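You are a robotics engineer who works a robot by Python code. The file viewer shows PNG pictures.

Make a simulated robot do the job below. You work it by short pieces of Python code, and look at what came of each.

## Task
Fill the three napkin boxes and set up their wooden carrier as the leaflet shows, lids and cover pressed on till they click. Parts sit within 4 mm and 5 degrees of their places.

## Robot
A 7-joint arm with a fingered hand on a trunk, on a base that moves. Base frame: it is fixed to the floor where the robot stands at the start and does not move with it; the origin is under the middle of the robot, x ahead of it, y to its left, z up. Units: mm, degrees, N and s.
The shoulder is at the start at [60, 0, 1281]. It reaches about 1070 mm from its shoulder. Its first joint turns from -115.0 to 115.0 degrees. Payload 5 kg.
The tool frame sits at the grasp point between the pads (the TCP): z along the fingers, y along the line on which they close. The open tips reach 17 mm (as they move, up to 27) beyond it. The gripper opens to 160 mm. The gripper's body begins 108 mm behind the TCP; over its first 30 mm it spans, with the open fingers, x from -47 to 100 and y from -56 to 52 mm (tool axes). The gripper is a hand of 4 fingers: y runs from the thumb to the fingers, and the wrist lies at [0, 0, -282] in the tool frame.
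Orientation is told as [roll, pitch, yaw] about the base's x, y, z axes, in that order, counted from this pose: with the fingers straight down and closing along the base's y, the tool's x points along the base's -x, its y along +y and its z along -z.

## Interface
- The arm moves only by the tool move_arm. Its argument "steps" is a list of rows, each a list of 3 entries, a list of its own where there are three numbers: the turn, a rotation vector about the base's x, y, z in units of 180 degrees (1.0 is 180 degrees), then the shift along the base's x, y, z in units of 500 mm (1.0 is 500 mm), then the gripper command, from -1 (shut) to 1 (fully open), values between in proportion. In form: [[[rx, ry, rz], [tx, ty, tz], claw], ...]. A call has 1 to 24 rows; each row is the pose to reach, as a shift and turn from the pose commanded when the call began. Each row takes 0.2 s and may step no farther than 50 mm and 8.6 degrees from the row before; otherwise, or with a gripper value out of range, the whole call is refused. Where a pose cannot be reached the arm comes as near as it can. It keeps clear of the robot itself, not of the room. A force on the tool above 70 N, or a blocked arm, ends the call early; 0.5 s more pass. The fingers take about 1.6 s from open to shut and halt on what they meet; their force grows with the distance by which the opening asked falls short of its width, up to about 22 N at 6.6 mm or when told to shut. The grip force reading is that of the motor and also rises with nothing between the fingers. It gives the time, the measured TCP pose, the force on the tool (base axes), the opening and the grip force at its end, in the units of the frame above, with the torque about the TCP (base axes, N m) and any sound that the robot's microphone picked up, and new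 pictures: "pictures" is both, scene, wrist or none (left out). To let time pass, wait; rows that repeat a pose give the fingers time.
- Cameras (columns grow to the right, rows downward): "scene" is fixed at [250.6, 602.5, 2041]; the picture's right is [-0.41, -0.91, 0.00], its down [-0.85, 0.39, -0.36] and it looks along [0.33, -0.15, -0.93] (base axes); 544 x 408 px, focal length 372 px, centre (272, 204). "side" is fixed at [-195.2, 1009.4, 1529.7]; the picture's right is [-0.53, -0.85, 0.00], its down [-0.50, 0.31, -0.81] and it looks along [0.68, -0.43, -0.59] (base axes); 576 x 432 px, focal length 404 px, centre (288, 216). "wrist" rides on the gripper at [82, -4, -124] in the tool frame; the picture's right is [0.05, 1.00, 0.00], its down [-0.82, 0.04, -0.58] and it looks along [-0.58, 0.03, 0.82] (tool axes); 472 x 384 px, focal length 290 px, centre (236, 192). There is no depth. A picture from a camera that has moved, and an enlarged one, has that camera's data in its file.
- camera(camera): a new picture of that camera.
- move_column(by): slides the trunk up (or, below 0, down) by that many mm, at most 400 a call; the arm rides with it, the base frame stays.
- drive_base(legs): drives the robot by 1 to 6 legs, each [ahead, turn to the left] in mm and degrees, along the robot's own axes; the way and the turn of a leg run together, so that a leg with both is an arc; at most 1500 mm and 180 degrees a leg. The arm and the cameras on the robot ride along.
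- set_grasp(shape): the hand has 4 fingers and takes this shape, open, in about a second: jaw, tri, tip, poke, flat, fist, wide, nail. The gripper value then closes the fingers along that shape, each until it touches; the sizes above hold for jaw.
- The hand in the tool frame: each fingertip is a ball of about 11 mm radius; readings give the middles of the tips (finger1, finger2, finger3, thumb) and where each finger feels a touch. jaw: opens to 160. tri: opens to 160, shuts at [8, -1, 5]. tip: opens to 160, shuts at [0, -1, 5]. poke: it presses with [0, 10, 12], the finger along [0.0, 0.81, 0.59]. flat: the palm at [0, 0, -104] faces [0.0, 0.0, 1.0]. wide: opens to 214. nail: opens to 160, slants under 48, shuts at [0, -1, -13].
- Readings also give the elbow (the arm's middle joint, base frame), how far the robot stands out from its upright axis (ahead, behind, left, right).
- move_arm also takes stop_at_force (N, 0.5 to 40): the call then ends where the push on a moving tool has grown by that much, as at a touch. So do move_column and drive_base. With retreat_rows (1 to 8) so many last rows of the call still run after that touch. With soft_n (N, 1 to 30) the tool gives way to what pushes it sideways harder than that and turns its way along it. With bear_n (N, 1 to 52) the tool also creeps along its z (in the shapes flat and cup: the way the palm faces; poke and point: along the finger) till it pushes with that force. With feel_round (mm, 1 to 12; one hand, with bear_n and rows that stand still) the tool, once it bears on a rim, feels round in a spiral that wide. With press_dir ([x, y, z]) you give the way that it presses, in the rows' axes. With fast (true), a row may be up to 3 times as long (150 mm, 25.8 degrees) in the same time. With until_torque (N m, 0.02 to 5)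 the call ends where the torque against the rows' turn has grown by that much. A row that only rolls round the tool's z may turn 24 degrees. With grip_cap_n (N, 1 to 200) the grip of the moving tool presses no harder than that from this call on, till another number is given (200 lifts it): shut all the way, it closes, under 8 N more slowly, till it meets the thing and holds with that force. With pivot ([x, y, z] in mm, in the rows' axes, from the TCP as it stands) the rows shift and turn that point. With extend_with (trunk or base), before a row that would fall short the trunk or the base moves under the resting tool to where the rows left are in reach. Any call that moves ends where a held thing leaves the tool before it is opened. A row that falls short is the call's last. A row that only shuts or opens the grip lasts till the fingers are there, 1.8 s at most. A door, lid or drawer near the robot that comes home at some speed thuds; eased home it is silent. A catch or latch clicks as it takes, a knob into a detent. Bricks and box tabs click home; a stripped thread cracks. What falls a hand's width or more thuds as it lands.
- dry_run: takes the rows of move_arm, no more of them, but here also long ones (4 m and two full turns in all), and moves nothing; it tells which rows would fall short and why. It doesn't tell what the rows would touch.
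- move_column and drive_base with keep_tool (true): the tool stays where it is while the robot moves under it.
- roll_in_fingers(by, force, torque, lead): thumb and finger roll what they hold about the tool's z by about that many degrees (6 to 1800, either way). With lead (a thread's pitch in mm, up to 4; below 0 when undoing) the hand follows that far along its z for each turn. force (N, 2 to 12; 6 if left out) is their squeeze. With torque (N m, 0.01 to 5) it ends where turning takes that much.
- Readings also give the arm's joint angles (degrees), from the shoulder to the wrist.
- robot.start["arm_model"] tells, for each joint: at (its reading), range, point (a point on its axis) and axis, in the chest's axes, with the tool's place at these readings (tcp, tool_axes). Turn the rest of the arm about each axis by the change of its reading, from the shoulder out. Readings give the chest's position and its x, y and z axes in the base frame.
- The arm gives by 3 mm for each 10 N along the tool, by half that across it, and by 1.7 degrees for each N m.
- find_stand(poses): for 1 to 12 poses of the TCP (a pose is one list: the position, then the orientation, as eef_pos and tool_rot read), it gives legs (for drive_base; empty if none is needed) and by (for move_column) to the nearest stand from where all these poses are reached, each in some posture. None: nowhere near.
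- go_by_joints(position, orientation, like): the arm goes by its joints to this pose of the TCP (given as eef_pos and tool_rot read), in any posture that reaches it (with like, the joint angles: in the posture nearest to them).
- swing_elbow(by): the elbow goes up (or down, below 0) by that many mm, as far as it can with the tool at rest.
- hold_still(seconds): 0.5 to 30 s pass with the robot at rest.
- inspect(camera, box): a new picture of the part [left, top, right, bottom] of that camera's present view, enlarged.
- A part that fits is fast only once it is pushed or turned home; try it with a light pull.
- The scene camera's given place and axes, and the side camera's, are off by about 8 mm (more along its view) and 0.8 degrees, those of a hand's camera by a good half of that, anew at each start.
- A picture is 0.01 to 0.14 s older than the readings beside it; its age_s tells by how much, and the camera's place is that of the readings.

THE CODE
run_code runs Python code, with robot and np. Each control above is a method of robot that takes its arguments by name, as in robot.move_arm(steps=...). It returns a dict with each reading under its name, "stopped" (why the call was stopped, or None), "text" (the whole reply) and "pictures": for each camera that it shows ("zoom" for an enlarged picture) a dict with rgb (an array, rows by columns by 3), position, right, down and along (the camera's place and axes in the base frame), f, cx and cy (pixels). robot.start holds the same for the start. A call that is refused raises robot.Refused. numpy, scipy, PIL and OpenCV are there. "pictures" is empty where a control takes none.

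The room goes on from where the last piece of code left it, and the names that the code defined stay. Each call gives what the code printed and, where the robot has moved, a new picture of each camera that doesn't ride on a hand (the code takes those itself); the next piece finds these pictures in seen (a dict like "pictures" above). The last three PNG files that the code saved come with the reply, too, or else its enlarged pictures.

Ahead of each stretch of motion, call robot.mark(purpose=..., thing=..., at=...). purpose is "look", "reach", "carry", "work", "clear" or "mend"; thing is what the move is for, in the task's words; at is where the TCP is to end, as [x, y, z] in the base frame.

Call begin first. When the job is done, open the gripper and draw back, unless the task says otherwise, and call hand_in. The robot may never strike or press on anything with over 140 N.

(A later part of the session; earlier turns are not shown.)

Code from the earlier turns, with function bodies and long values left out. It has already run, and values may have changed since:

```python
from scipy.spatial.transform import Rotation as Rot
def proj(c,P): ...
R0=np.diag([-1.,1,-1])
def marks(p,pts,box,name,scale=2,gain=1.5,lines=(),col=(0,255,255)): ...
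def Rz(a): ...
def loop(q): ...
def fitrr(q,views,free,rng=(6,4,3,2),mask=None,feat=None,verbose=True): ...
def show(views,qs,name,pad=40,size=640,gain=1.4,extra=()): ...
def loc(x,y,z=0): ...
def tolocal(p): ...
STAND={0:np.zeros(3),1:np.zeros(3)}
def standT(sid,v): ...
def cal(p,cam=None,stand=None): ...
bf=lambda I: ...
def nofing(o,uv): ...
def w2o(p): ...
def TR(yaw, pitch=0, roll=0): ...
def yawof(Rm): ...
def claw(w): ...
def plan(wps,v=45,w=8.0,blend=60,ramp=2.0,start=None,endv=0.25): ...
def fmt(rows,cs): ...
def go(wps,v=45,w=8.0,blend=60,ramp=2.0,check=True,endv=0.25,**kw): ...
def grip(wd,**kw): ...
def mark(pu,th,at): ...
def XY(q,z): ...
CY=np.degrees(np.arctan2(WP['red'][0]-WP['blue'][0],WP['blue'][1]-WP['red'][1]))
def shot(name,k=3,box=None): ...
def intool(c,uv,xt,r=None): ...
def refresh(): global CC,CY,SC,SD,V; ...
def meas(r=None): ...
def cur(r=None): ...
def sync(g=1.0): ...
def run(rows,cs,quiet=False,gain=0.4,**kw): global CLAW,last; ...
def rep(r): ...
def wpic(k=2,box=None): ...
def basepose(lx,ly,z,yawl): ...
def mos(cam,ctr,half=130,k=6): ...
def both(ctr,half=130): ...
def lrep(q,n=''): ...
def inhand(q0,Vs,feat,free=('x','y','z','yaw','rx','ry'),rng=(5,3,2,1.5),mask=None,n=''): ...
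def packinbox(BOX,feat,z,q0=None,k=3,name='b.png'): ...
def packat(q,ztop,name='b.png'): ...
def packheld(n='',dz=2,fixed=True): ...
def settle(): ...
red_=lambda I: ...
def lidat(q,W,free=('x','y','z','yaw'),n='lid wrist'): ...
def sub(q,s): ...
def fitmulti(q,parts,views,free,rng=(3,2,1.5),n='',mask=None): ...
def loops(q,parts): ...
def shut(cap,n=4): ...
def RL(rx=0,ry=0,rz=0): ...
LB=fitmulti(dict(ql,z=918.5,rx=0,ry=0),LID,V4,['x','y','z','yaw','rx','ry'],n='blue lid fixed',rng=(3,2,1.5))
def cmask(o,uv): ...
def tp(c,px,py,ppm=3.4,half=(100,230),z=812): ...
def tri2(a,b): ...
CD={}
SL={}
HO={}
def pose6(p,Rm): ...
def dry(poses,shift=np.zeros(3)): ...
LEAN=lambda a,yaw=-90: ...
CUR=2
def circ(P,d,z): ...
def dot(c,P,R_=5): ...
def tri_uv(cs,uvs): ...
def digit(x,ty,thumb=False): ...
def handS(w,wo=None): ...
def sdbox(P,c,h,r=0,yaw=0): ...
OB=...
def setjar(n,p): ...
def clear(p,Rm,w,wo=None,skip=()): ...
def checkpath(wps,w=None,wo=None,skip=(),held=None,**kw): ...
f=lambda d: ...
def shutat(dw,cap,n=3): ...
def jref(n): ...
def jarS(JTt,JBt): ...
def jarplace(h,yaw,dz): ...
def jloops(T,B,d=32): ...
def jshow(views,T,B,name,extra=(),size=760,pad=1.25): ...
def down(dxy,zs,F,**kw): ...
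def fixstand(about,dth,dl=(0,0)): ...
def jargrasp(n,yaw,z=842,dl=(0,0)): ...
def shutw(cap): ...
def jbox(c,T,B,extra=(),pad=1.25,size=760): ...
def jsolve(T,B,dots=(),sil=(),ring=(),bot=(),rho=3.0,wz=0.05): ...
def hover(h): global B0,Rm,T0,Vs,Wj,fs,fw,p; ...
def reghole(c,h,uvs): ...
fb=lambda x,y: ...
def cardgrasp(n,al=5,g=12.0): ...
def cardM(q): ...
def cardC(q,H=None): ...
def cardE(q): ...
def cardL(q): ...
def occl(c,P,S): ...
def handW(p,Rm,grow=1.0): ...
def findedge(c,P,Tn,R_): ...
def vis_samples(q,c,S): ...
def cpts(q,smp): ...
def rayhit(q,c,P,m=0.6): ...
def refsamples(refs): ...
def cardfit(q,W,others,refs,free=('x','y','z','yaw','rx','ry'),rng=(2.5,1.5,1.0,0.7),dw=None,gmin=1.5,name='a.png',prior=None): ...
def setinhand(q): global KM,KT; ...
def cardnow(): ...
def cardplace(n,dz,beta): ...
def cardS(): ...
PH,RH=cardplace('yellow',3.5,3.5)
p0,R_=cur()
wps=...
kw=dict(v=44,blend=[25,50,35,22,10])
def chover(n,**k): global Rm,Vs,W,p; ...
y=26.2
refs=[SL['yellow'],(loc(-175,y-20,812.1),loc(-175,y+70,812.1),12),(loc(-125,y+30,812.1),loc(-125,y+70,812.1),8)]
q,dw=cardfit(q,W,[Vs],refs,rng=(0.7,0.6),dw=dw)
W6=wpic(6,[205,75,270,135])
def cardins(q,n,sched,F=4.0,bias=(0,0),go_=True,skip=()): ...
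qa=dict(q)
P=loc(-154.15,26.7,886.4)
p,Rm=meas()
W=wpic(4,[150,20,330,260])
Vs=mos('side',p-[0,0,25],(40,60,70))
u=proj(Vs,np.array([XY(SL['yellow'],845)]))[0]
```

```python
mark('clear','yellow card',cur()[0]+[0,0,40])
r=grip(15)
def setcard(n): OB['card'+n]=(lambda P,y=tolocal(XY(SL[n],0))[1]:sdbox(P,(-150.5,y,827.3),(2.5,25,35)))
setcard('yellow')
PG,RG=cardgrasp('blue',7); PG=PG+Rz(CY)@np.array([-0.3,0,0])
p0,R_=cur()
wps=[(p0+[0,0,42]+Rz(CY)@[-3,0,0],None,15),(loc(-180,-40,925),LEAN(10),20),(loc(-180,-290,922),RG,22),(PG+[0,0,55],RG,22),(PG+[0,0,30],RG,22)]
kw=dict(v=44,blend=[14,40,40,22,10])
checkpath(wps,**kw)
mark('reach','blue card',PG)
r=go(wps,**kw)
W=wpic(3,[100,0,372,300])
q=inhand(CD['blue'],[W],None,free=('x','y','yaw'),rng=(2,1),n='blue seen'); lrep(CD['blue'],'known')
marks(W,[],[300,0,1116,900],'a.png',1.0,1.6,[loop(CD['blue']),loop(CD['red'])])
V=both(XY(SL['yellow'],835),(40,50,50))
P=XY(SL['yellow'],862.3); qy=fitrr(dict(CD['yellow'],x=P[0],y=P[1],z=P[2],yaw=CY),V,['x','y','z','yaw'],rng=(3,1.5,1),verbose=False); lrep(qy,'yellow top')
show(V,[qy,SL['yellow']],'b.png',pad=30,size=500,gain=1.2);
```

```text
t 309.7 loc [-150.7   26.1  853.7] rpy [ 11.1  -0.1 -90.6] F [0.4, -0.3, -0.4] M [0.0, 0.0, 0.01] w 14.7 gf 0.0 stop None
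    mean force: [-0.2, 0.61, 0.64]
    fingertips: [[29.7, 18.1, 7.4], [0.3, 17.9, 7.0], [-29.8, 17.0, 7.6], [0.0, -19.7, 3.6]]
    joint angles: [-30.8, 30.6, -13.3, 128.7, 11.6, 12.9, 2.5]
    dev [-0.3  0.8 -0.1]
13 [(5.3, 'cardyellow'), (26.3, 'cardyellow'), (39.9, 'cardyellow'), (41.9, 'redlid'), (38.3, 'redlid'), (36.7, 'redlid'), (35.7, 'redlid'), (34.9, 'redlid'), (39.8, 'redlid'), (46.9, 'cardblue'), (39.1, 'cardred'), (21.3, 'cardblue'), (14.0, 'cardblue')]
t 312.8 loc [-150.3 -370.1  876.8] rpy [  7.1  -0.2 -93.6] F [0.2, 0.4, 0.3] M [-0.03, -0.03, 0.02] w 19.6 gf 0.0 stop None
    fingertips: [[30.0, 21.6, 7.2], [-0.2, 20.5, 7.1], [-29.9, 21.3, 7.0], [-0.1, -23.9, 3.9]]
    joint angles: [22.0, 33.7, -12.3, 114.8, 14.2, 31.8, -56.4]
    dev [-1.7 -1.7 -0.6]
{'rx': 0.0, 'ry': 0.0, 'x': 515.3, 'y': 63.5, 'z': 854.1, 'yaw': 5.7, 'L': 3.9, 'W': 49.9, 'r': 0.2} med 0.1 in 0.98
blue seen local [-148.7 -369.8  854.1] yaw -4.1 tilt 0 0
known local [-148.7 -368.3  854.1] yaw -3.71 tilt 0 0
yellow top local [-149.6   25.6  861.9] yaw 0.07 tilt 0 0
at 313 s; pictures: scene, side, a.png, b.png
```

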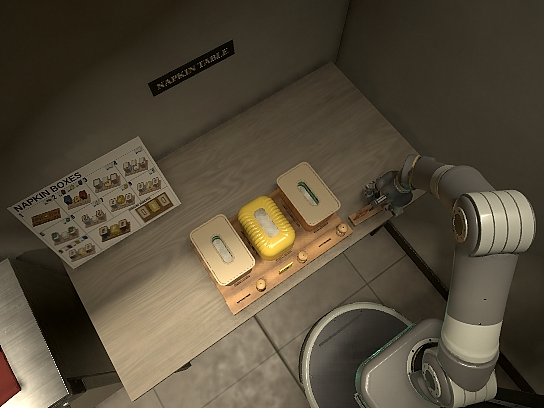

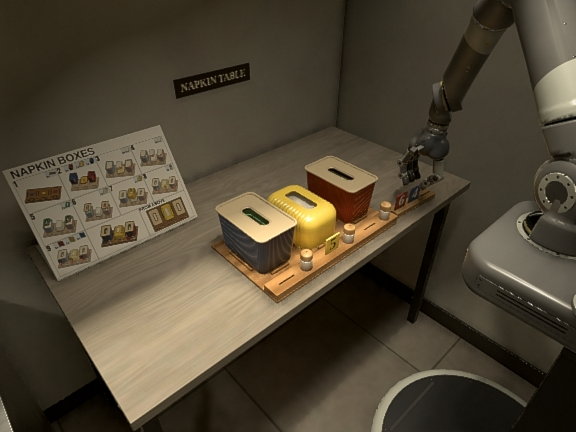

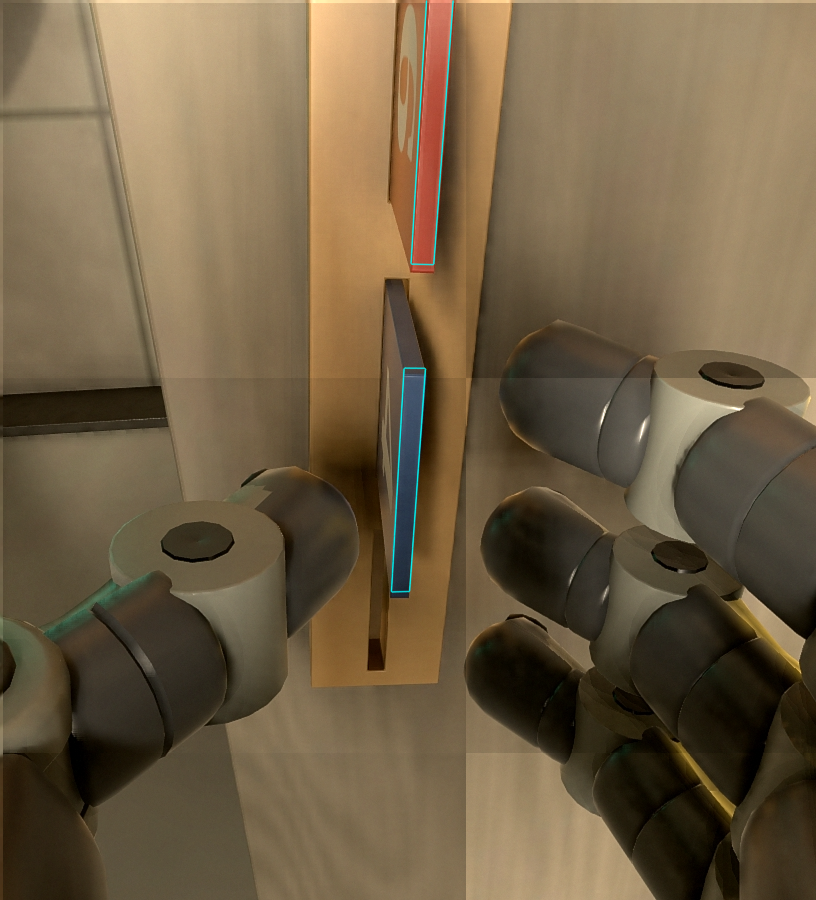

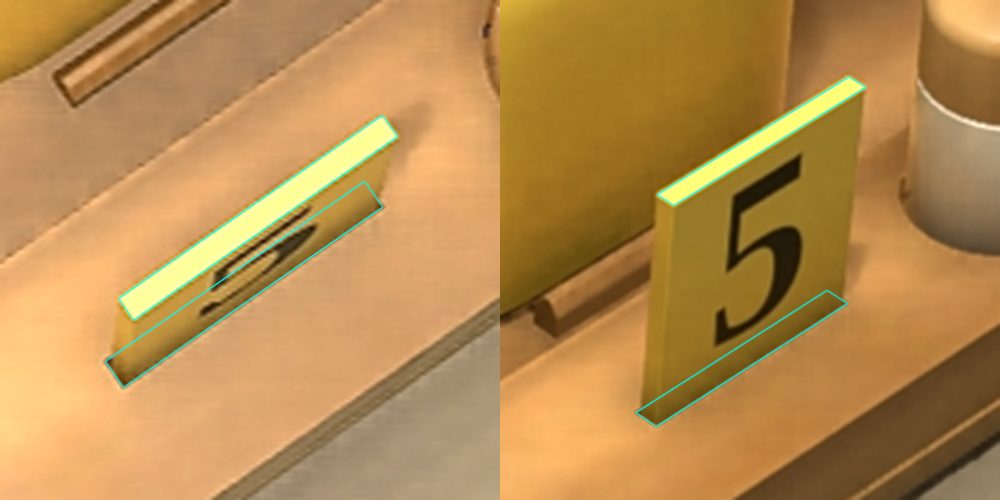

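```python
def pinchcard(n,al,dl=(0,0)):
    PG,RG=cardgrasp(n,al); PG=PG+Rz(CY)@np.array([dl[0],dl[1],0.3])
    r=go([(PG,RG,18)],v=20,ramp=1.0)
    r=run(np.zeros((1,6)),[-1],grip_cap_n=10,quiet=True)
    for i in range(2):
        if r['gripper_force']<8 or 'touch:' not in r['text']: r=run(np.zeros((1,6)),[-1],quiet=True)
    rep(r); return r
r=pinchcard('blue',7,(0.0,-0.2))
p,Rm=meas(); W=wpic(4,[150,20,330,260]); Vs=mos('side',p-[0,0,20],(50,110,60))
marks(W,[],[600,80,1320,1040],'a.png',1.0,1.7,[loop(CD['red']),loop(CD['blue'])])
u=proj(Vs,np.array([XY(CD['blue'],828)]))[0]; marks(Vs,[],[u[0]-170,u[1]-120,u[0]+130,u[1]+150],'b.png',3.2,2.2,[loop(CD['red']),loop(CD['blue'])]);
```

```text
t 313.9 loc [-147.5 -368.2  846.7] rpy [  7.1  -0.2 -93.6] F [0.2, -0.2, -0.6] M [-0.01, 0.03, 0.0] w 16.3 gf 0.1 stop None
    fingertips: [[30.8, 18.8, 7.0], [0.3, 20.2, 6.8], [-30.4, 19.5, 7.4], [-0.6, -21.6, 3.6]]
    joint angles: [23.6, 37.3, -10.3, 114.4, 16.6, 28.0, -56.8]
    dev [ 0.8  0.4 -1. ]
t 315.0 loc [-147.5 -368.   846.9] rpy [  7.1  -0.2 -93.6] F [-0.5, 0.3, -0.6] M [0.0, -0.01, -0.03] w 0.0 gf 9.7 stop None
    mean force: [0.15, 0.11, 0.1]
    fingertips: [[30.3, 8.9, 5.2], [0.0, 10.2, 5.5], [-30.2, 8.1, 6.5], [-0.4, -12.9, 3.9]]
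    touch: [[25.3, 2.4, 5.6], [0.5, 0.3, 5.5], [-25.4, 0.0, 5.2], [0.4, -3.8, 5.3]]
    joint angles: [23.6, 37.3, -10.3, 114.4, 16.6, 27.9, -56.8]
at 315 s; pictures: scene, side, a.png, b.png
```

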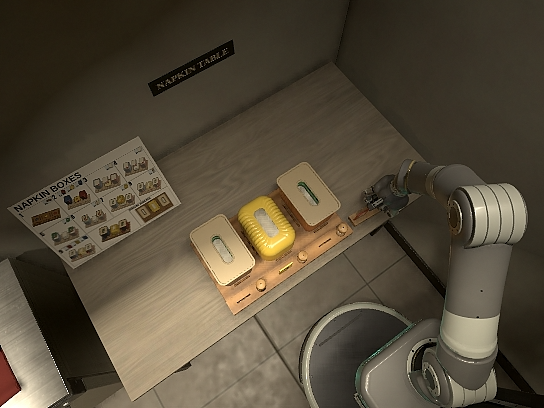

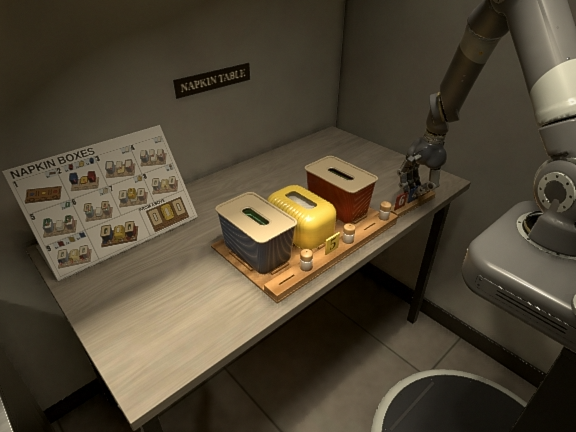

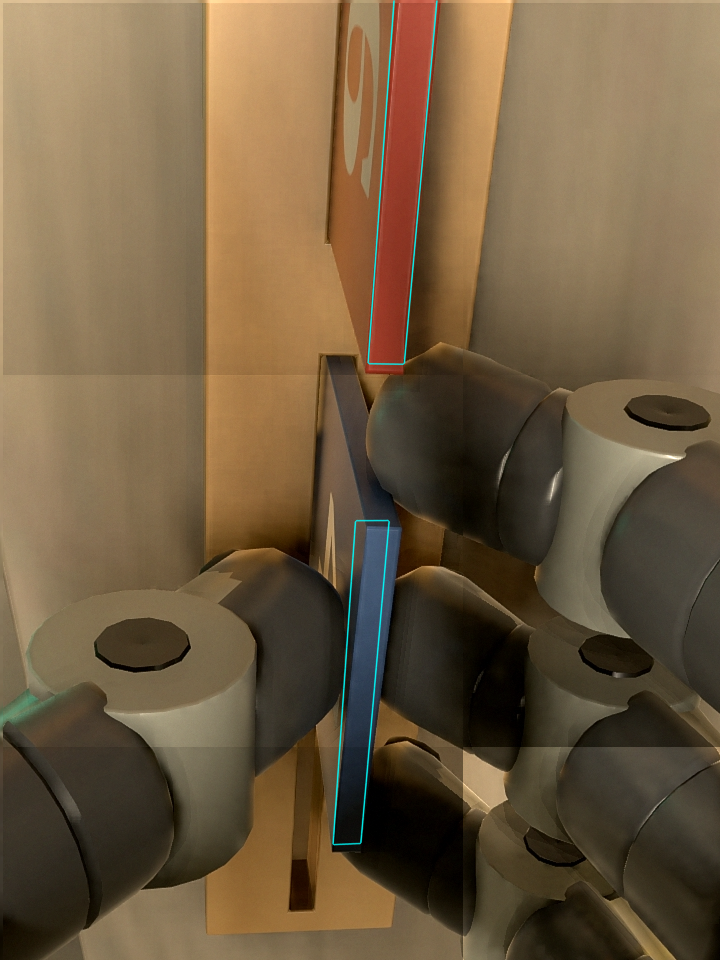

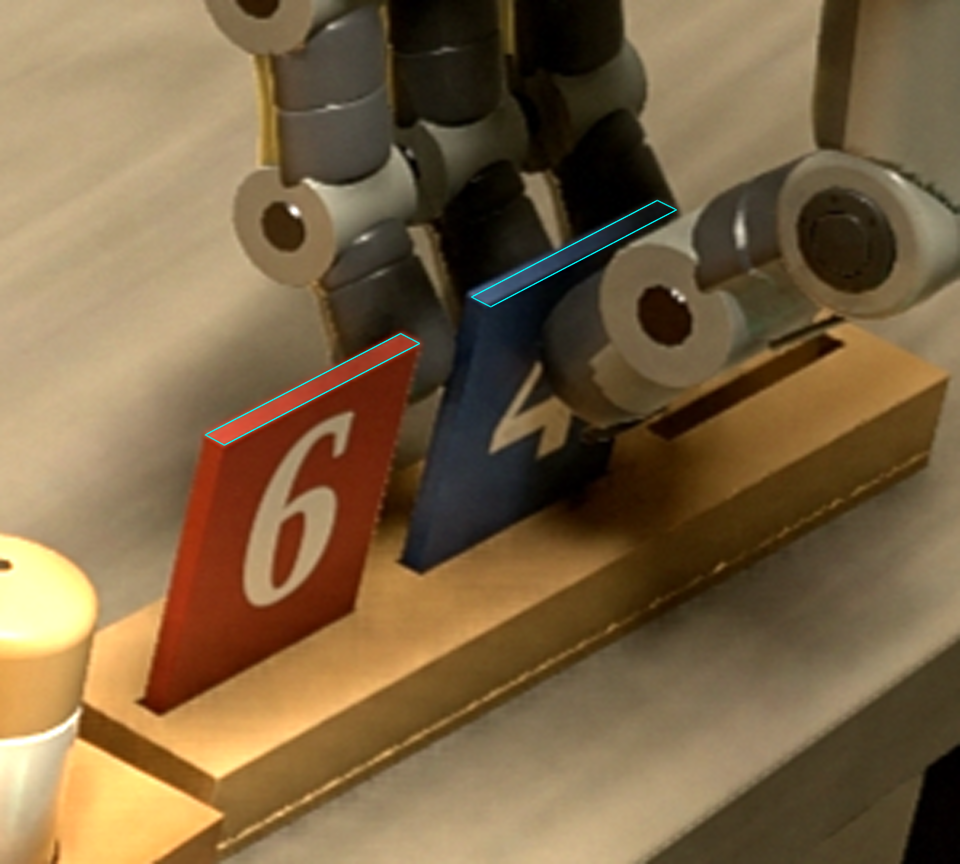

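```python
Rh=Rz(CY)@Rot.from_euler('xyz',[7.8,0.7,-89.5],degrees=True).as_matrix()@R0.T
KM=Rh.T@cardM(qa); KT=Rh.T@(XY(qa,qa['z'])-loc(-153.3,26.7,877.8)); print(KT.round(1),Rot.from_matrix(KM).as_euler('xyz',degrees=True).round(1))
KM0,KT0=KM.copy(),KT.copy()
PH,RH=cardplace('blue',4,7); print(tolocal(PH),Rot.from_matrix(Rz(-CY)@RH@R0).as_euler('xyz',degrees=True).round(1))
p0,R_=cur()
wps=[(p0+[0,0,30],None,None),(p0+[0,0,85]+Rz(CY)@[-8,5,0],None,None),(loc(-185,-260,952),RH,None),(loc(-185,150,952),RH,None),(PH+[0,0,45]+Rz(CY)@[-8,0,0],RH,None),(PH,RH,None)]
kw=dict(v=44,blend=[5,25,50,35,22,10],ramp=3.0)
checkpath(wps,w=1,wo=-2,skip=['cardblue'],held=cardS(),**kw)
mark('carry','blue card',XY(SL['blue'],855))
r=go(wps,**kw)
def chover(n):
    global W,Vs,p,Rm
    p,Rm=meas(); W=wpic(4,[150,20,330,260]); Vs=mos('side',p-[0,0,35],(40,60,70)); Vs['gain']=1.3; W['gain']=1.4
    y=tolocal(XY(SL[n],0))[1]
    refs=[SL[n],(loc(-175,y-20,812.1),loc(-175,y+50,812.1),12),(loc(-125,y+30,812.1),loc(-125,y+50,812.1),6)]
    q,dw=cardfit(cardnow(),W,[Vs],refs,free=('x','y','z','yaw','ry'),rng=(2.5,1.5,1.0),dw=Rz(CY)@np.array([0,1.2,0.]),name=None)
    q,dw=cardfit(q,W,[Vs],refs,rng=(0.7,0.6),dw=dw)
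    W6=wpic(6,[195,75,260,135]); W6['position']=np.asarray(W6['position'])+dw; u=proj(W6,np.array([cardC(q)[(-1,1,1)]]))[0]
    marks(W6,[],[u[0]-90,u[1]-60,u[0]+110,u[1]+160],'b.png',4,1.4,[loop(SL[n])])
    print('slot',tolocal(XY(SL[n],812.1)).round(2)); lrep(cardnow(),'expected'); return q,dw
q,dw=chover('blue')
```

```text
[ 0.1  0.3 -8.6] [-179.9   -6.1   89.7]
[-156.89203487  190.7648763   877.09450414] [ 13.1  -0.1 -90.3]
19 [(2.0, 'cardred', 17.4, 'cardred'), (16.6, 'cardred', 16.9, 'cardred'), (49.5, 'cardred', 14.1, 'cardred'), (69.4, 'cardred', 27.6, 'cardred'), (62.4, 'redlid', 39.0, 'cardred'), (60.5, 'redlid', 31.1, 'jarC'), (62.9, 'redlid', 30.7, 'jarC'), (62.9, 'redlid', 34.0, 'jarC'), (62.9, 'redlid', 52.6, 'jarA'), (63.8, 'redlid', 31.7, 'jarA'), (75.2, 'jarA', 31.1, 'jarA'), (75.8, 'jarA', 36.0, 'jarA'), (69.8, 'bluelid', 37.3, 'cardyellow'), (63.2, 'bluelid', 31.0, 'jarB'), (61.5, 'bluelid', 29.7, 'jarB'), (43.8, 'bluelid', 18.6, 'jarB'), (23.1, 'bluelid', 26.0, 'jarB'), (13.5, 'bluelid', 14.1, 'rail'), (9.0, 'bluelid', 3.6, 'rail')]
t 319.4 loc [-155.7  190.   877.2] rpy [ 12.7   0.2 -90.3] F [-0.1, 0.2, -0.4] M [-0.02, 0.01, -0.02] w 0.0 gf 7.0 stop None
    fingertips: [[30.3, 8.9, 5.2], [0.3, 10.1, 6.4], [-30.2, 8.1, 6.5], [-0.4, -12.9, 3.9]]
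    touch: [[24.5, 1.4, 5.2], [0.3, 1.0, 5.6], [-24.7, 0.9, 5.5], [-0.5, -2.0, 4.5]]
    joint angles: [-49.7, 33.1, -13.0, 117.2, -8.7, 23.6, 35.9]
    dev [ 1.2 -0.8  0.1]
card top [-157.31  190.33  884.78] yaw -2.48 rx 0.27 ry -6.35 H 67.4 | dw [-0.4  -0.41 -1.47] n [92, 103] 42 med 0.07 in 0.86
  foot L [-148.77  215.3   817.91] R [-150.91  165.35  817.67]
card top [-157.28  190.18  884.74] yaw -2.42 rx 0.52 ry -6.37 H 67.4 | dw [-0.43 -0.23 -1.29] n [93, 104] 42 med 0.06 in 0.89
  foot L [-148.75  215.46  817.98] R [-150.81  165.5   817.53]
slot [-150.   190.9  812.1]
expected local [-157.2  190.1  885.7] yaw -0.01 tilt 0.3 -6.6
at 319 s; pictures: scene, side, a.png, b.png
```

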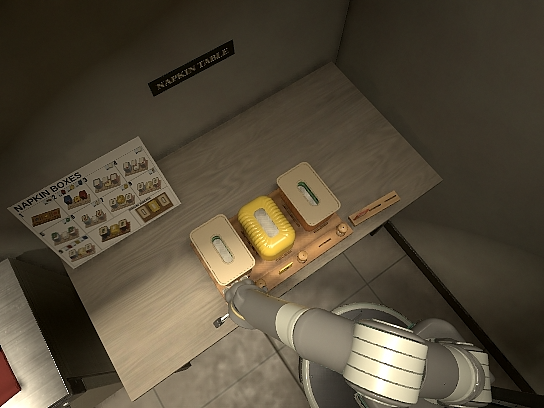

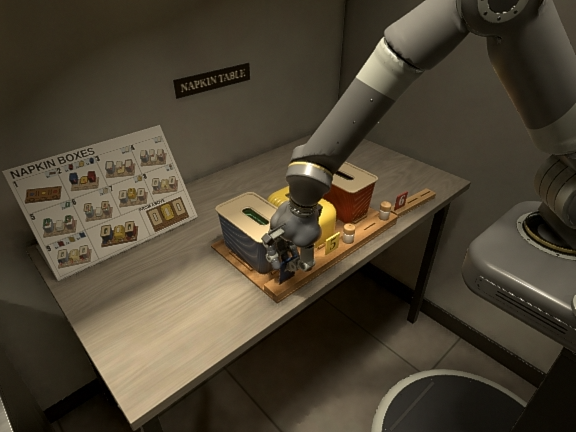

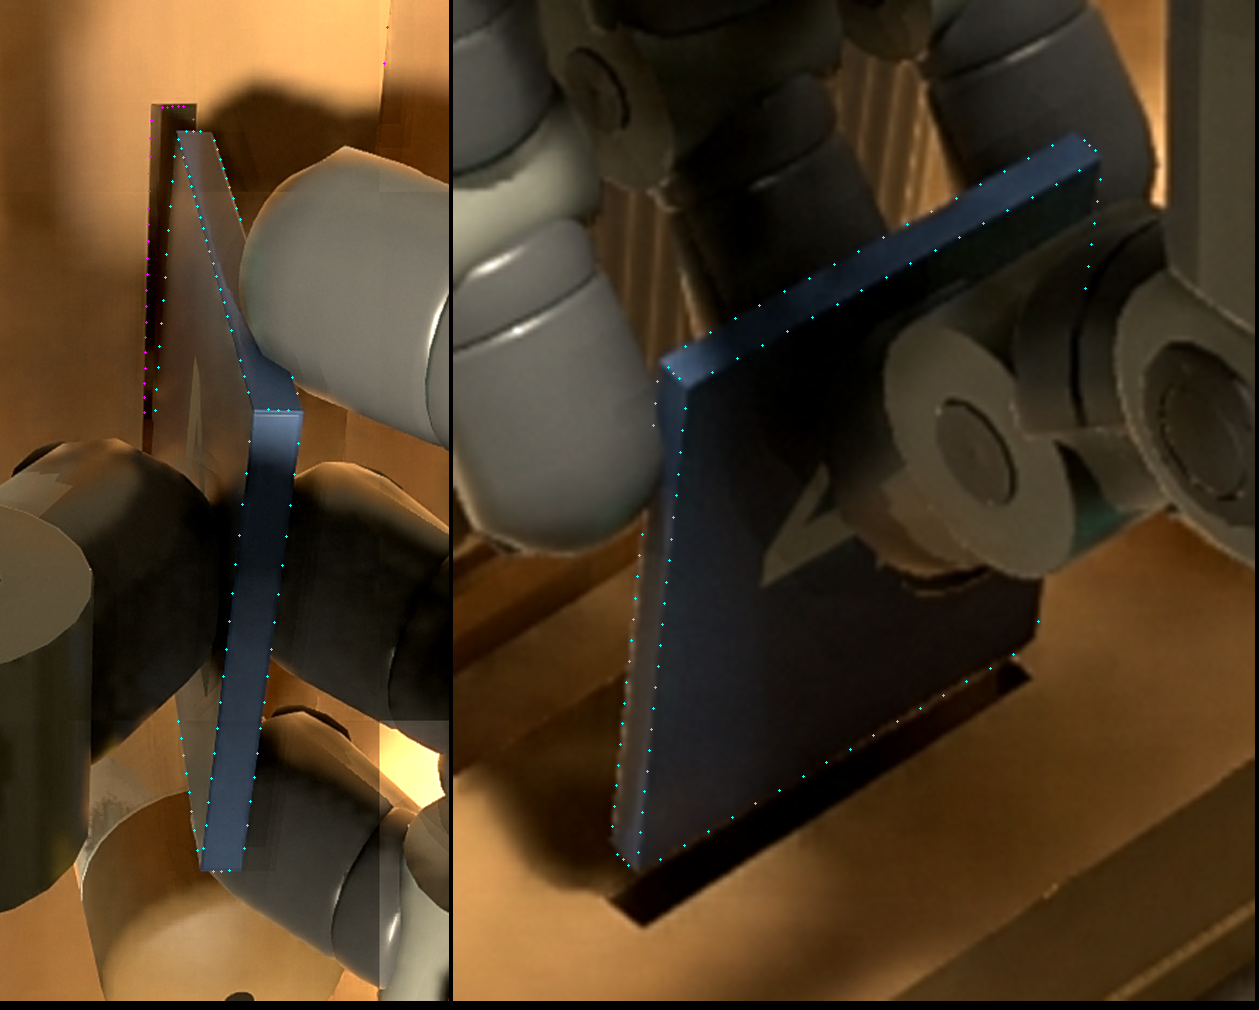

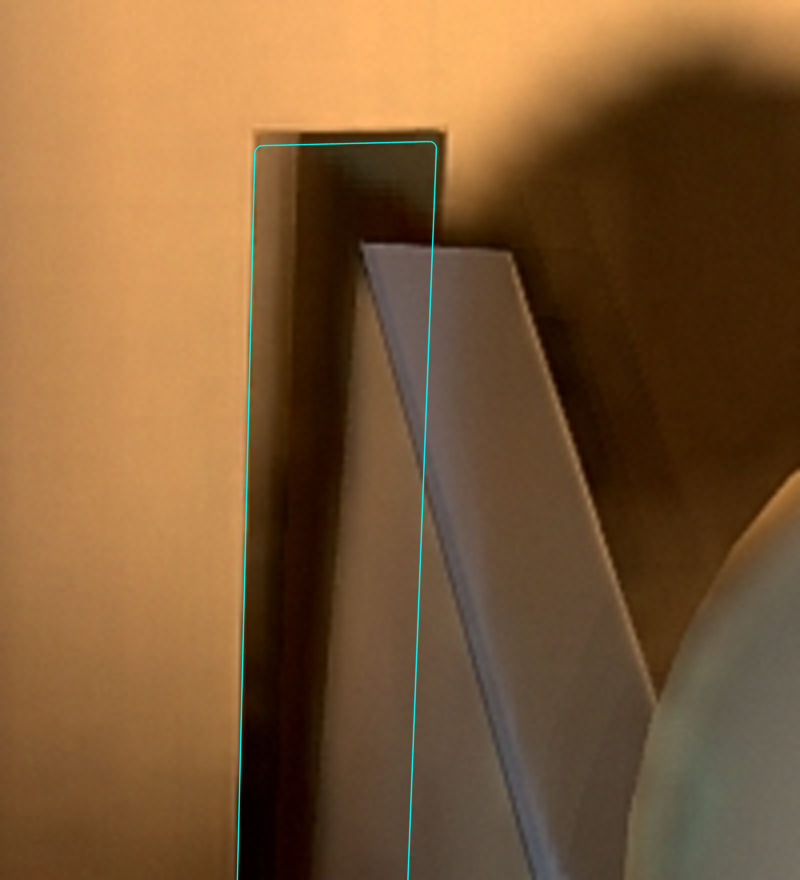

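```python
SCH=[(-2.6,6.4,0),(-1.2,6.4,0),(2,6.4,0.3),(5,6.0,2),(8,5,5),(12,3.5,8.5),(16,2.3,11.5),(20,1.5,13.3),(23,1.5,13.3)]
cardins(q,'blue',SCH,bias=(0.1,-0.1),skip=['cardblue'],go_=False)
Vh=mos('side',p+[0,0,30],(60,70,70)); u=proj(Vh,np.array([p+Rz(CY)@[20,0,20]]))[0]
marks(Vh,[],[u[0]-200,u[1]-200,u[0]+200,u[1]+200],'a.png',2.5,1.5,[loop(LB)]);
Wf=wpic(2); marks(Wf,[],[0,0,944,768],'b.png',1.2,1.4,[loop(LB)]);
```

```text
[[-0.5, 0.5, -0.5, -0.5, -0.1, 2.4], [-0.5, 0.5, -1.9, -0.5, -0.1, 2.4], [-0.4, 0.6, -5.1, -0.5, -0.4, 2.4], [0.0, 0.6, -8.0, -0.3, -1.7, 2.4], [0.9, 0.8, -10.9, 0.0, -3.7, 2.3], [2.2, 1.0, -14.8, 0.3, -5.6, 2.3], [3.2, 1.2, -18.8, 0.6, -7.4, 2.3], [3.9, 1.3, -22.7, 0.7, -8.4, 2.3], [3.9, 1.3, -25.7, 0.7, -8.4, 2.3]]
[(6.9, 'bluelid'), (6.6, 'bluelid'), (5.8, 'bluelid'), (6.1, 'bluelid'), (6.8, 'bluelid'), (6.8, 'bluelid'), (7.4, 'bluelid'), (7.9, 'bluelid'), (7.8, 'bluelid')]
at 319 s; pictures: a.png, b.png
```

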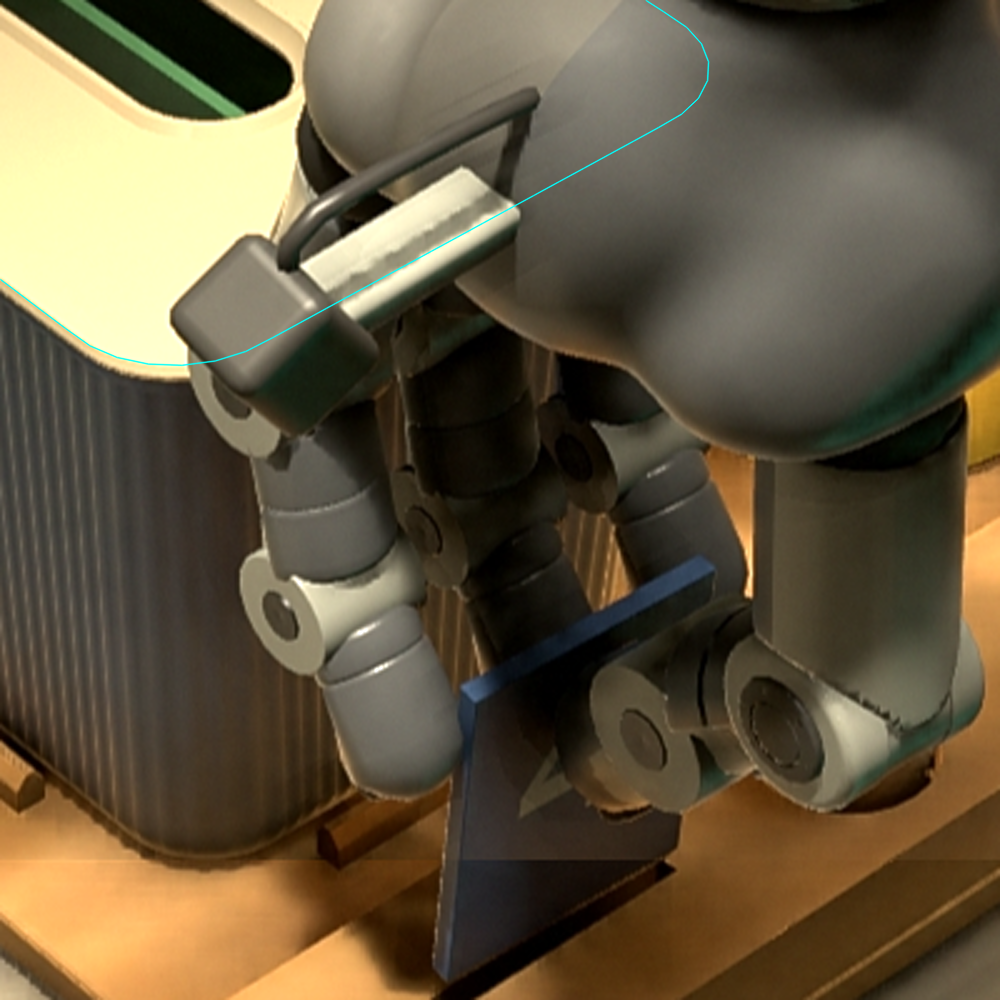

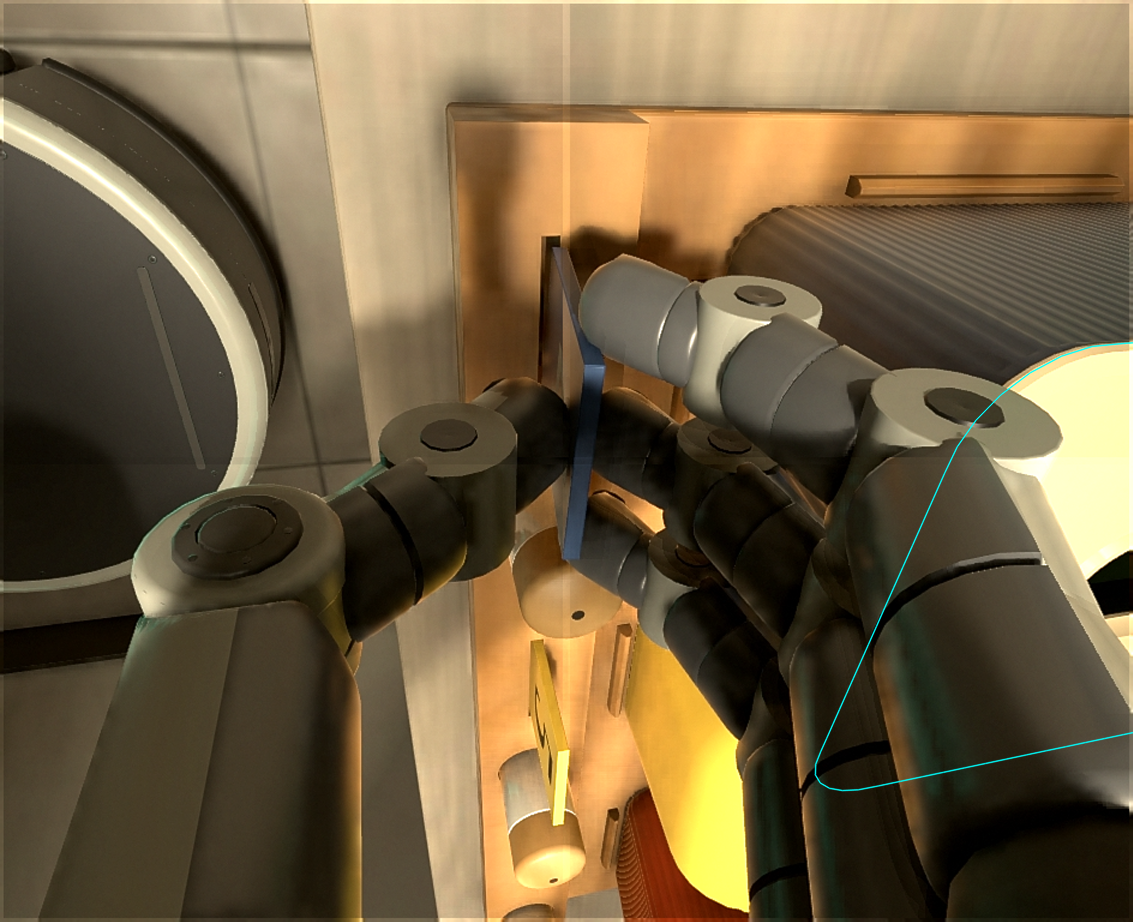

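```python
mark('work','blue card',XY(SL['blue'],855))
r=cardins(q,'blue',SCH,bias=(0.1,-0.1),skip=['cardblue'])
p,Rm=meas(); W=wpic(4,[150,20,330,260]); Vs=mos('side',p-[0,0,25],(40,60,70))
marks(W,[],[600,80,1320,1040],'a.png',1.0,1.4,[loop(SL['blue'])])
P=XY(SL['blue'],862); qe=dict(x=P[0],y=P[1],z=P[2],yaw=CY,L=4,W=50,r=0.2)
u=proj(Vs,np.array([XY(SL['blue'],845)]))[0]; marks(Vs,[],[u[0]-150,u[1]-150,u[0]+150,u[1]+130],'b.png',3.4,1.5,[loop(qe)]);
```

```text
[[-0.5, 0.5, -0.5, -0.5, -0.1, 2.4], [-0.5, 0.5, -1.9, -0.5, -0.1, 2.4], [-0.4, 0.6, -5.1, -0.5, -0.4, 2.4], [0.0, 0.6, -8.0, -0.3, -1.7, 2.4], [0.9, 0.8, -10.9, 0.0, -3.7, 2.3], [2.2, 1.0, -14.8, 0.3, -5.6, 2.3], [3.2, 1.2, -18.8, 0.6, -7.4, 2.3], [3.9, 1.3, -22.7, 0.7, -8.4, 2.3], [3.9, 1.3, -25.7, 0.7, -8.4, 2.3]]
[(6.9, 'bluelid'), (6.6, 'bluelid'), (5.8, 'bluelid'), (6.1, 'bluelid'), (6.8, 'bluelid'), (6.8, 'bluelid'), (7.4, 'bluelid'), (7.9, 'bluelid'), (7.8, 'bluelid')]
t 322.0 loc [-153.   190.6  853.3] rpy [ 21.7  -0.8 -88.2] F [-0.2, -1.1, 1.0] M [-0.06, 0.06, 0.01] w 0.0 gf 8.6 stop stopped in row 9: the force on the tool changed by as much as was asked; the commanded pose now lies on the row's line, as far along as the tool got
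    fingertips: [[30.3, 8.9, 5.2], [0.3, 10.1, 6.4], [-29.7, 7.8, 6.5], [-0.3, -11.4, 3.0]]
    touch: [[24.1, 3.3, 4.2], [0.1, 2.3, 3.7], [-26.0, 1.2, 3.8], [-1.0, -3.4, 7.1]]
    joint angles: [-62.5, 37.4, -23.8, 121.9, -8.7, 8.7, 47.0]
    dev [-0.4 -0.7 -0. ]
at 322 s; pictures: scene, side, a.png, b.png
```

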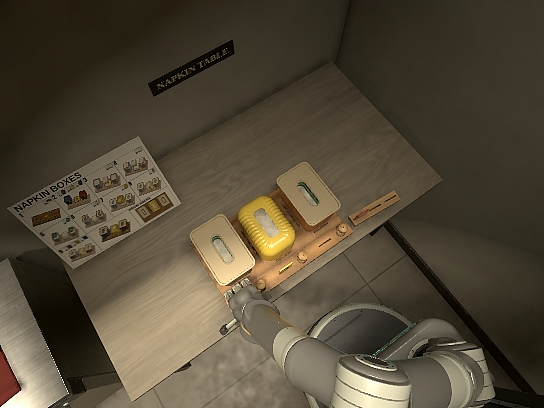

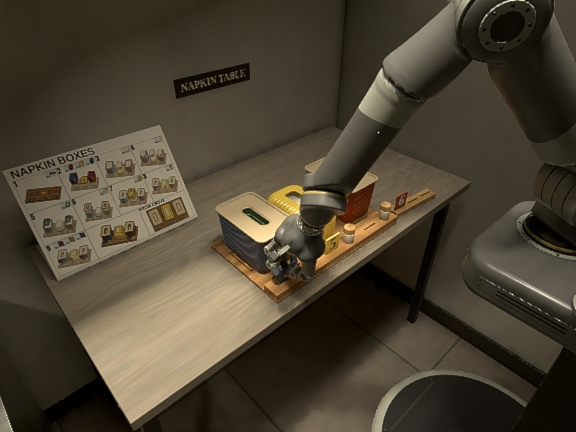

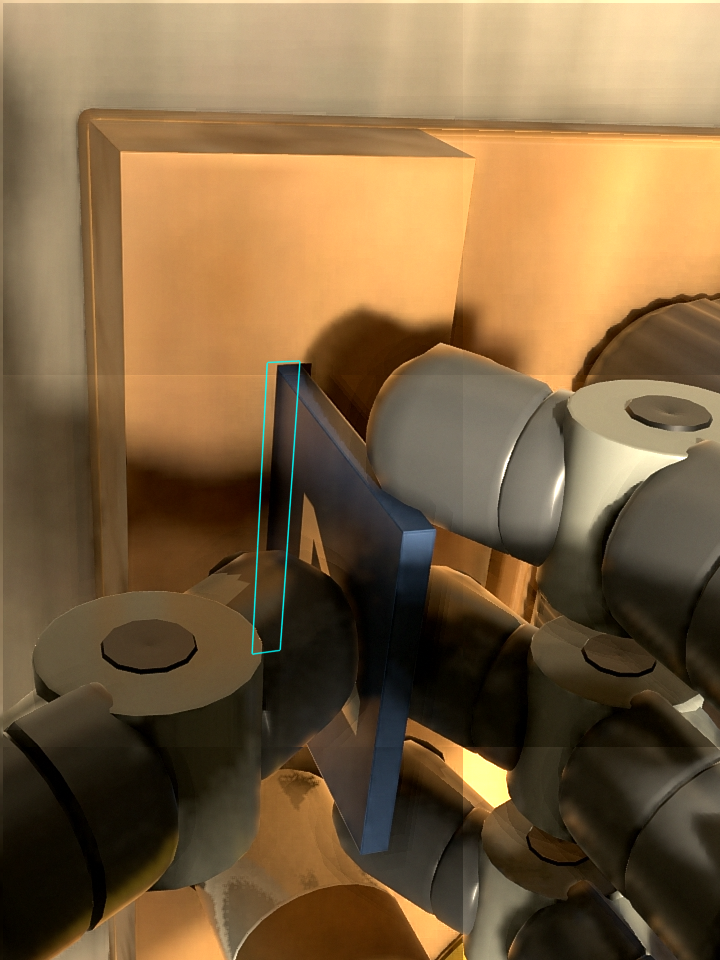

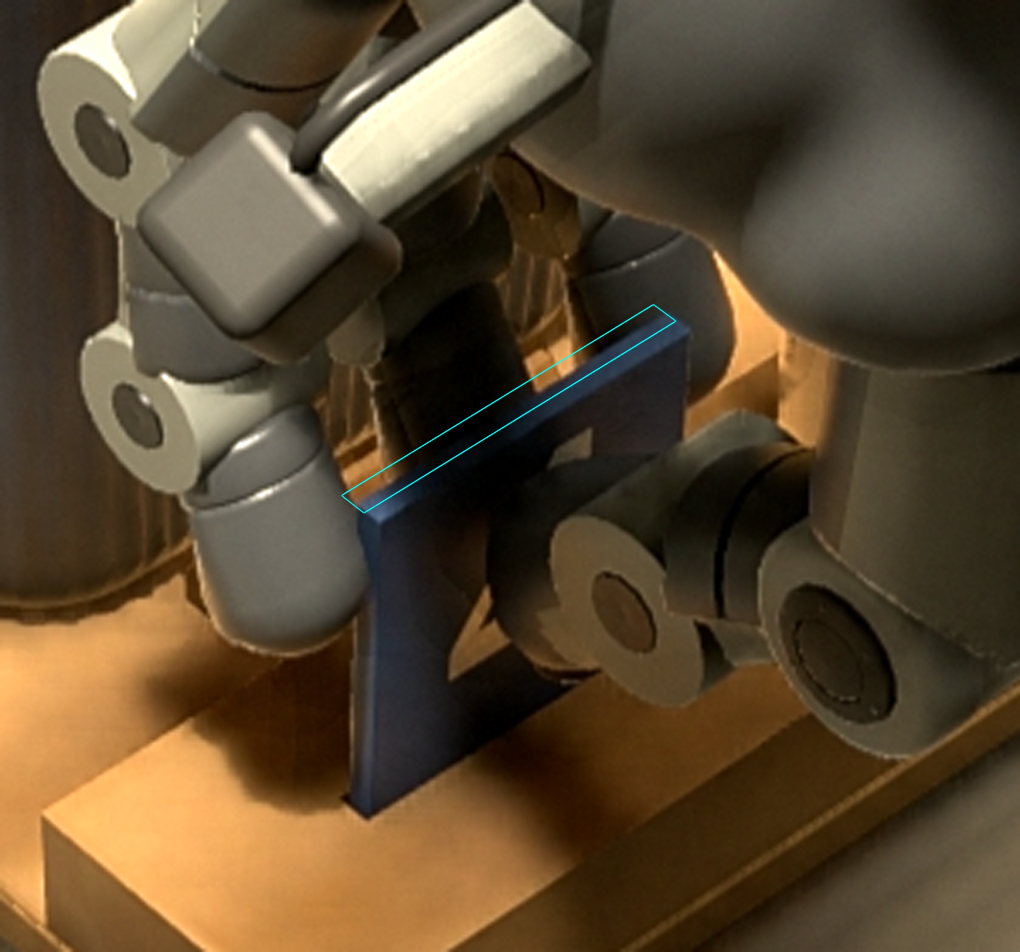

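```python
Rs,_=standT(CUR,STAND[CUR]); rows=np.zeros((1,6)); rows[0,:3]=Rs.T@Rz(CY)@np.array([2.0,0,0.2])
r=run(rows,[-1],quiet=True)
mark('clear','blue card',cur()[0]+[0,0,40])
r=grip(14)
setcard('blue'); p,Rm=meas(); print(clear(p,Rm,14,skip=['rail','cardblue']))
PG,RG=cardgrasp('red',7)
p0,R_=cur()
wps=[(p0+[0,0,40]+Rz(CY)@[-2,0,0],None,14),(loc(-178,150,935),LEAN(15),20),(loc(-178,-200,970),RG,22),(PG+[0,0,130],RG,22)]
kw=dict(v=44,blend=[12,35,60,10])
checkpath(wps,**kw)
mark('reach','red card',PG)
r=go(wps,**kw)
V=both(XY(SL['blue'],835),(40,50,50))
P=XY(SL['blue'],862); qb=fitrr(dict(CD['yellow'],x=P[0],y=P[1],z=P[2],yaw=CY),V,['x','y','z','yaw'],rng=(3,1.5,1),verbose=False); lrep(qb,'blue top')
show(V,[qb,SL['blue']],'b.png',pad=30,size=500,gain=1.2);
```

```text
t 323.7 loc [-151.1  190.   853.4] rpy [ 21.6  -0.8 -88.2] F [-0.4, -0.3, -0.1] M [-0.01, 0.0, 0.02] w 15.2 gf 0.1 stop None
    mean force: [-0.54, 0.02, 0.49]
    fingertips: [[30.3, 17.0, 5.0], [0.2, 17.0, 6.9], [-30.1, 18.0, 6.0], [0.6, -20.5, 3.5]]
    joint angles: [-62.3, 37.5, -23.7, 121.7, -8.7, 8.7, 46.8]
    dev [-0.3 -0.9 -0.1]
(np.float64(5.6), 'bluelid')
15 [(3.5, 'cardblue'), (14.7, 'bluelid'), (37.3, 'bluelid'), (45.3, 'bluelid'), (48.6, 'bluelid'), (67.8, 'bluelid'), (76.1, 'cardyellow'), (58.5, 'redlid'), (55.7, 'redlid'), (56.0, 'redlid'), (56.0, 'redlid'), (53.2, 'redlid'), (51.4, 'redlid'), (57.9, 'redlid'), (62.4, 'redlid')]
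t 327.1 loc [-143.5 -300.8  975. ] rpy [  7.1   0.  -94. ] F [-0.5, -0.3, 0.7] M [0.04, 0.02, -0.03] w 22.2 gf 0.1 stop None
    fingertips: [[30.1, 20.7, 5.7], [-0.1, 22.4, 5.8], [-30.3, 22.2, 7.1], [0.4, -22.6, 4.2]]
    joint angles: [8.5, 19.8, -18.7, 118.5, 3.9, 43.1, -45.2]
    dev [ 0.1 -0.3 -2.4]
blue top local [-149.8  190.5  862.1] yaw -0.03 tilt 0 0
at 327 s; pictures: scene, side, b.png
```

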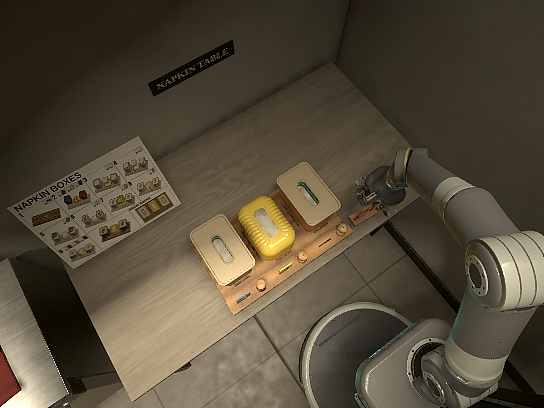

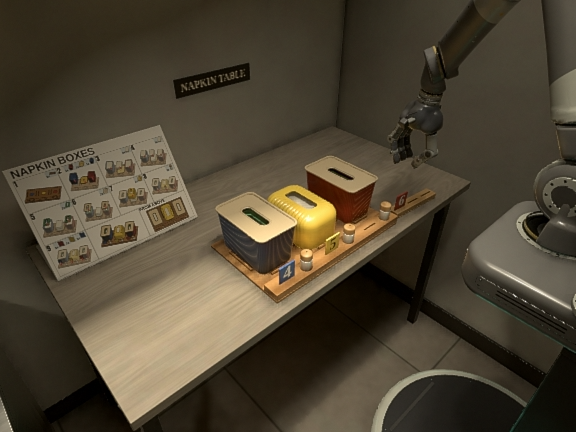

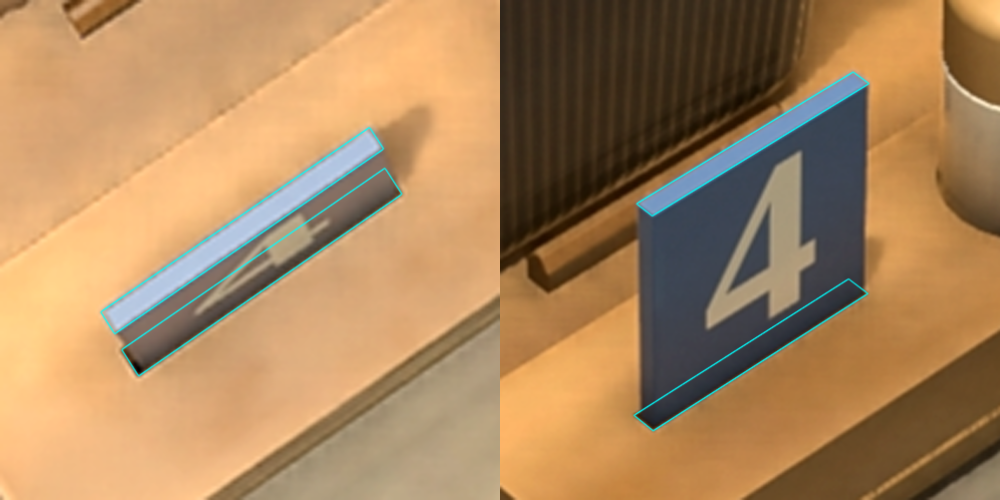

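```python
print(clear(PG,RG,22,skip=['cardred']),clear(PG+[0,0,30],RG,22))
r=robot.move_column(by=-98); last=r; sync(1.0); rep(r)
W=wpic(3,[100,0,372,300])
q=inhand(CD['red'],[W],None,free=('x','y','yaw'),rng=(2.5,1.5,1),n='red seen'); lrep(CD['red'],'known')
marks(W,[],[300,0,1116,900],'a.png',1.0,1.6,[loop(CD['red']),loop(HO['h3'])]);
```

```text
(np.float64(29.1), 'rail') (np.float64(13.8), 'cardred')
t 328.9 loc [-143.6 -301.3  877.4] rpy [  7.2  -0.1 -93.9] F [0.4, 0.1, -0.5] M [-0.01, -0.01, -0.02] w 22.2 gf 0.0 stop None
    fingertips: [[30.1, 20.7, 5.7], [-0.1, 22.4, 5.8], [-30.3, 22.2, 7.1], [0.4, -22.6, 4.2]]
    joint angles: [6.8, 20.1, -20.7, 118.5, 5.1, 42.9, -46.1]
{'rx': 0.0, 'ry': 0.0, 'x': 508.8, 'y': 131.1, 'z': 854.0, 'yaw': 5.4, 'L': 3.9, 'W': 49.6, 'r': 0.2} med 0.11 in 0.98
red seen local [-143.7 -302.   854. ] yaw -4.4 tilt 0 0
known local [-144.  -300.5  854. ] yaw -3.79 tilt 0 0
at 329 s; pictures: scene, side, a.png
```

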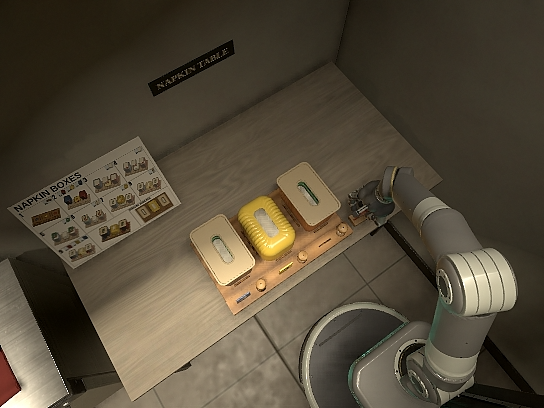

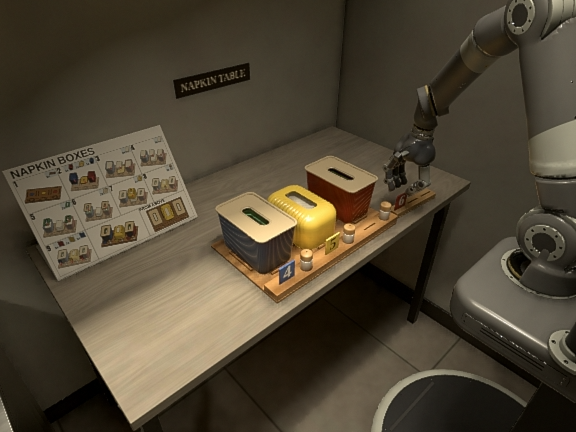

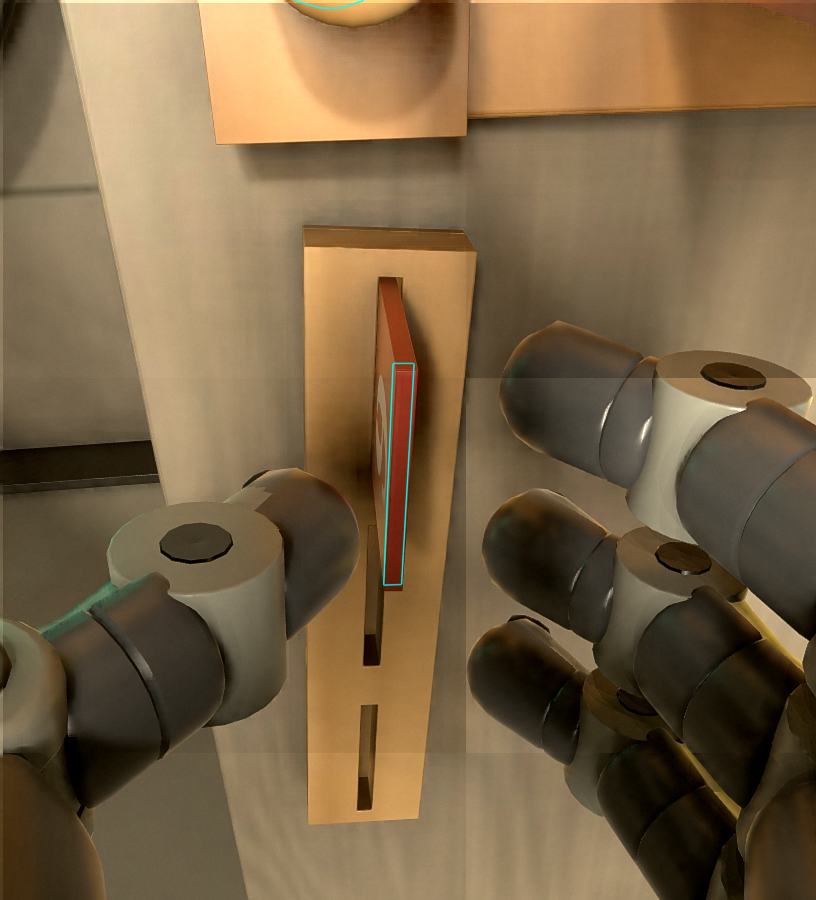

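```python
r=pinchcard('red',7,(0.0,-0.5))
p,Rm=meas(); W=wpic(4,[150,20,330,260]); Vs=mos('side',p-[0,0,20],(50,110,60))
marks(W,[],[600,80,1320,1040],'a.png',1.0,1.5,[loop(CD['red'])])
u=proj(Vs,np.array([XY(CD['red'],828)]))[0]; marks(Vs,[],[u[0]-150,u[1]-120,u[0]+150,u[1]+150],'b.png',3.0,2.0,[loop(CD['red'])]);
```

```text
t 329.7 loc [-144.5 -301.4  849.3] rpy [  6.9   0.2 -93.5] F [-0.2, 0.1, -0.5] M [-0.03, -0.01, 0.01] w 17.4 gf 0.0 stop None
    fingertips: [[30.1, 19.4, 5.9], [0.4, 18.6, 5.5], [-29.9, 19.4, 7.1], [-0.4, -21.4, 5.0]]
    joint angles: [8.5, 23.4, -19.0, 119.0, 8.3, 39.5, -47.7]
    dev [-0.9 -0.3  1.6]
t 331.0 loc [-144.3 -301.5  849.3] rpy [  6.9   0.2 -93.5] F [0.3, -1.0, 0.9] M [-0.01, -0.01, -0.02] w 0.0 gf 9.9 stop None
    mean force: [0.16, -0.1, 0.09]
    fingertips: [[30.6, 10.3, 5.8], [0.4, 11.2, 5.9], [-29.6, 8.7, 7.6], [-0.2, -12.0, 3.7]]
    touch: [[23.9, 3.0, 5.6], [0.4, 1.6, 4.8], [-25.8, 1.5, 6.4], [-0.5, -1.6, 5.9]]
    joint angles: [8.5, 23.4, -18.9, 119.0, 8.3, 39.4, -47.7]
at 331 s; pictures: scene, side, a.png, b.png
```

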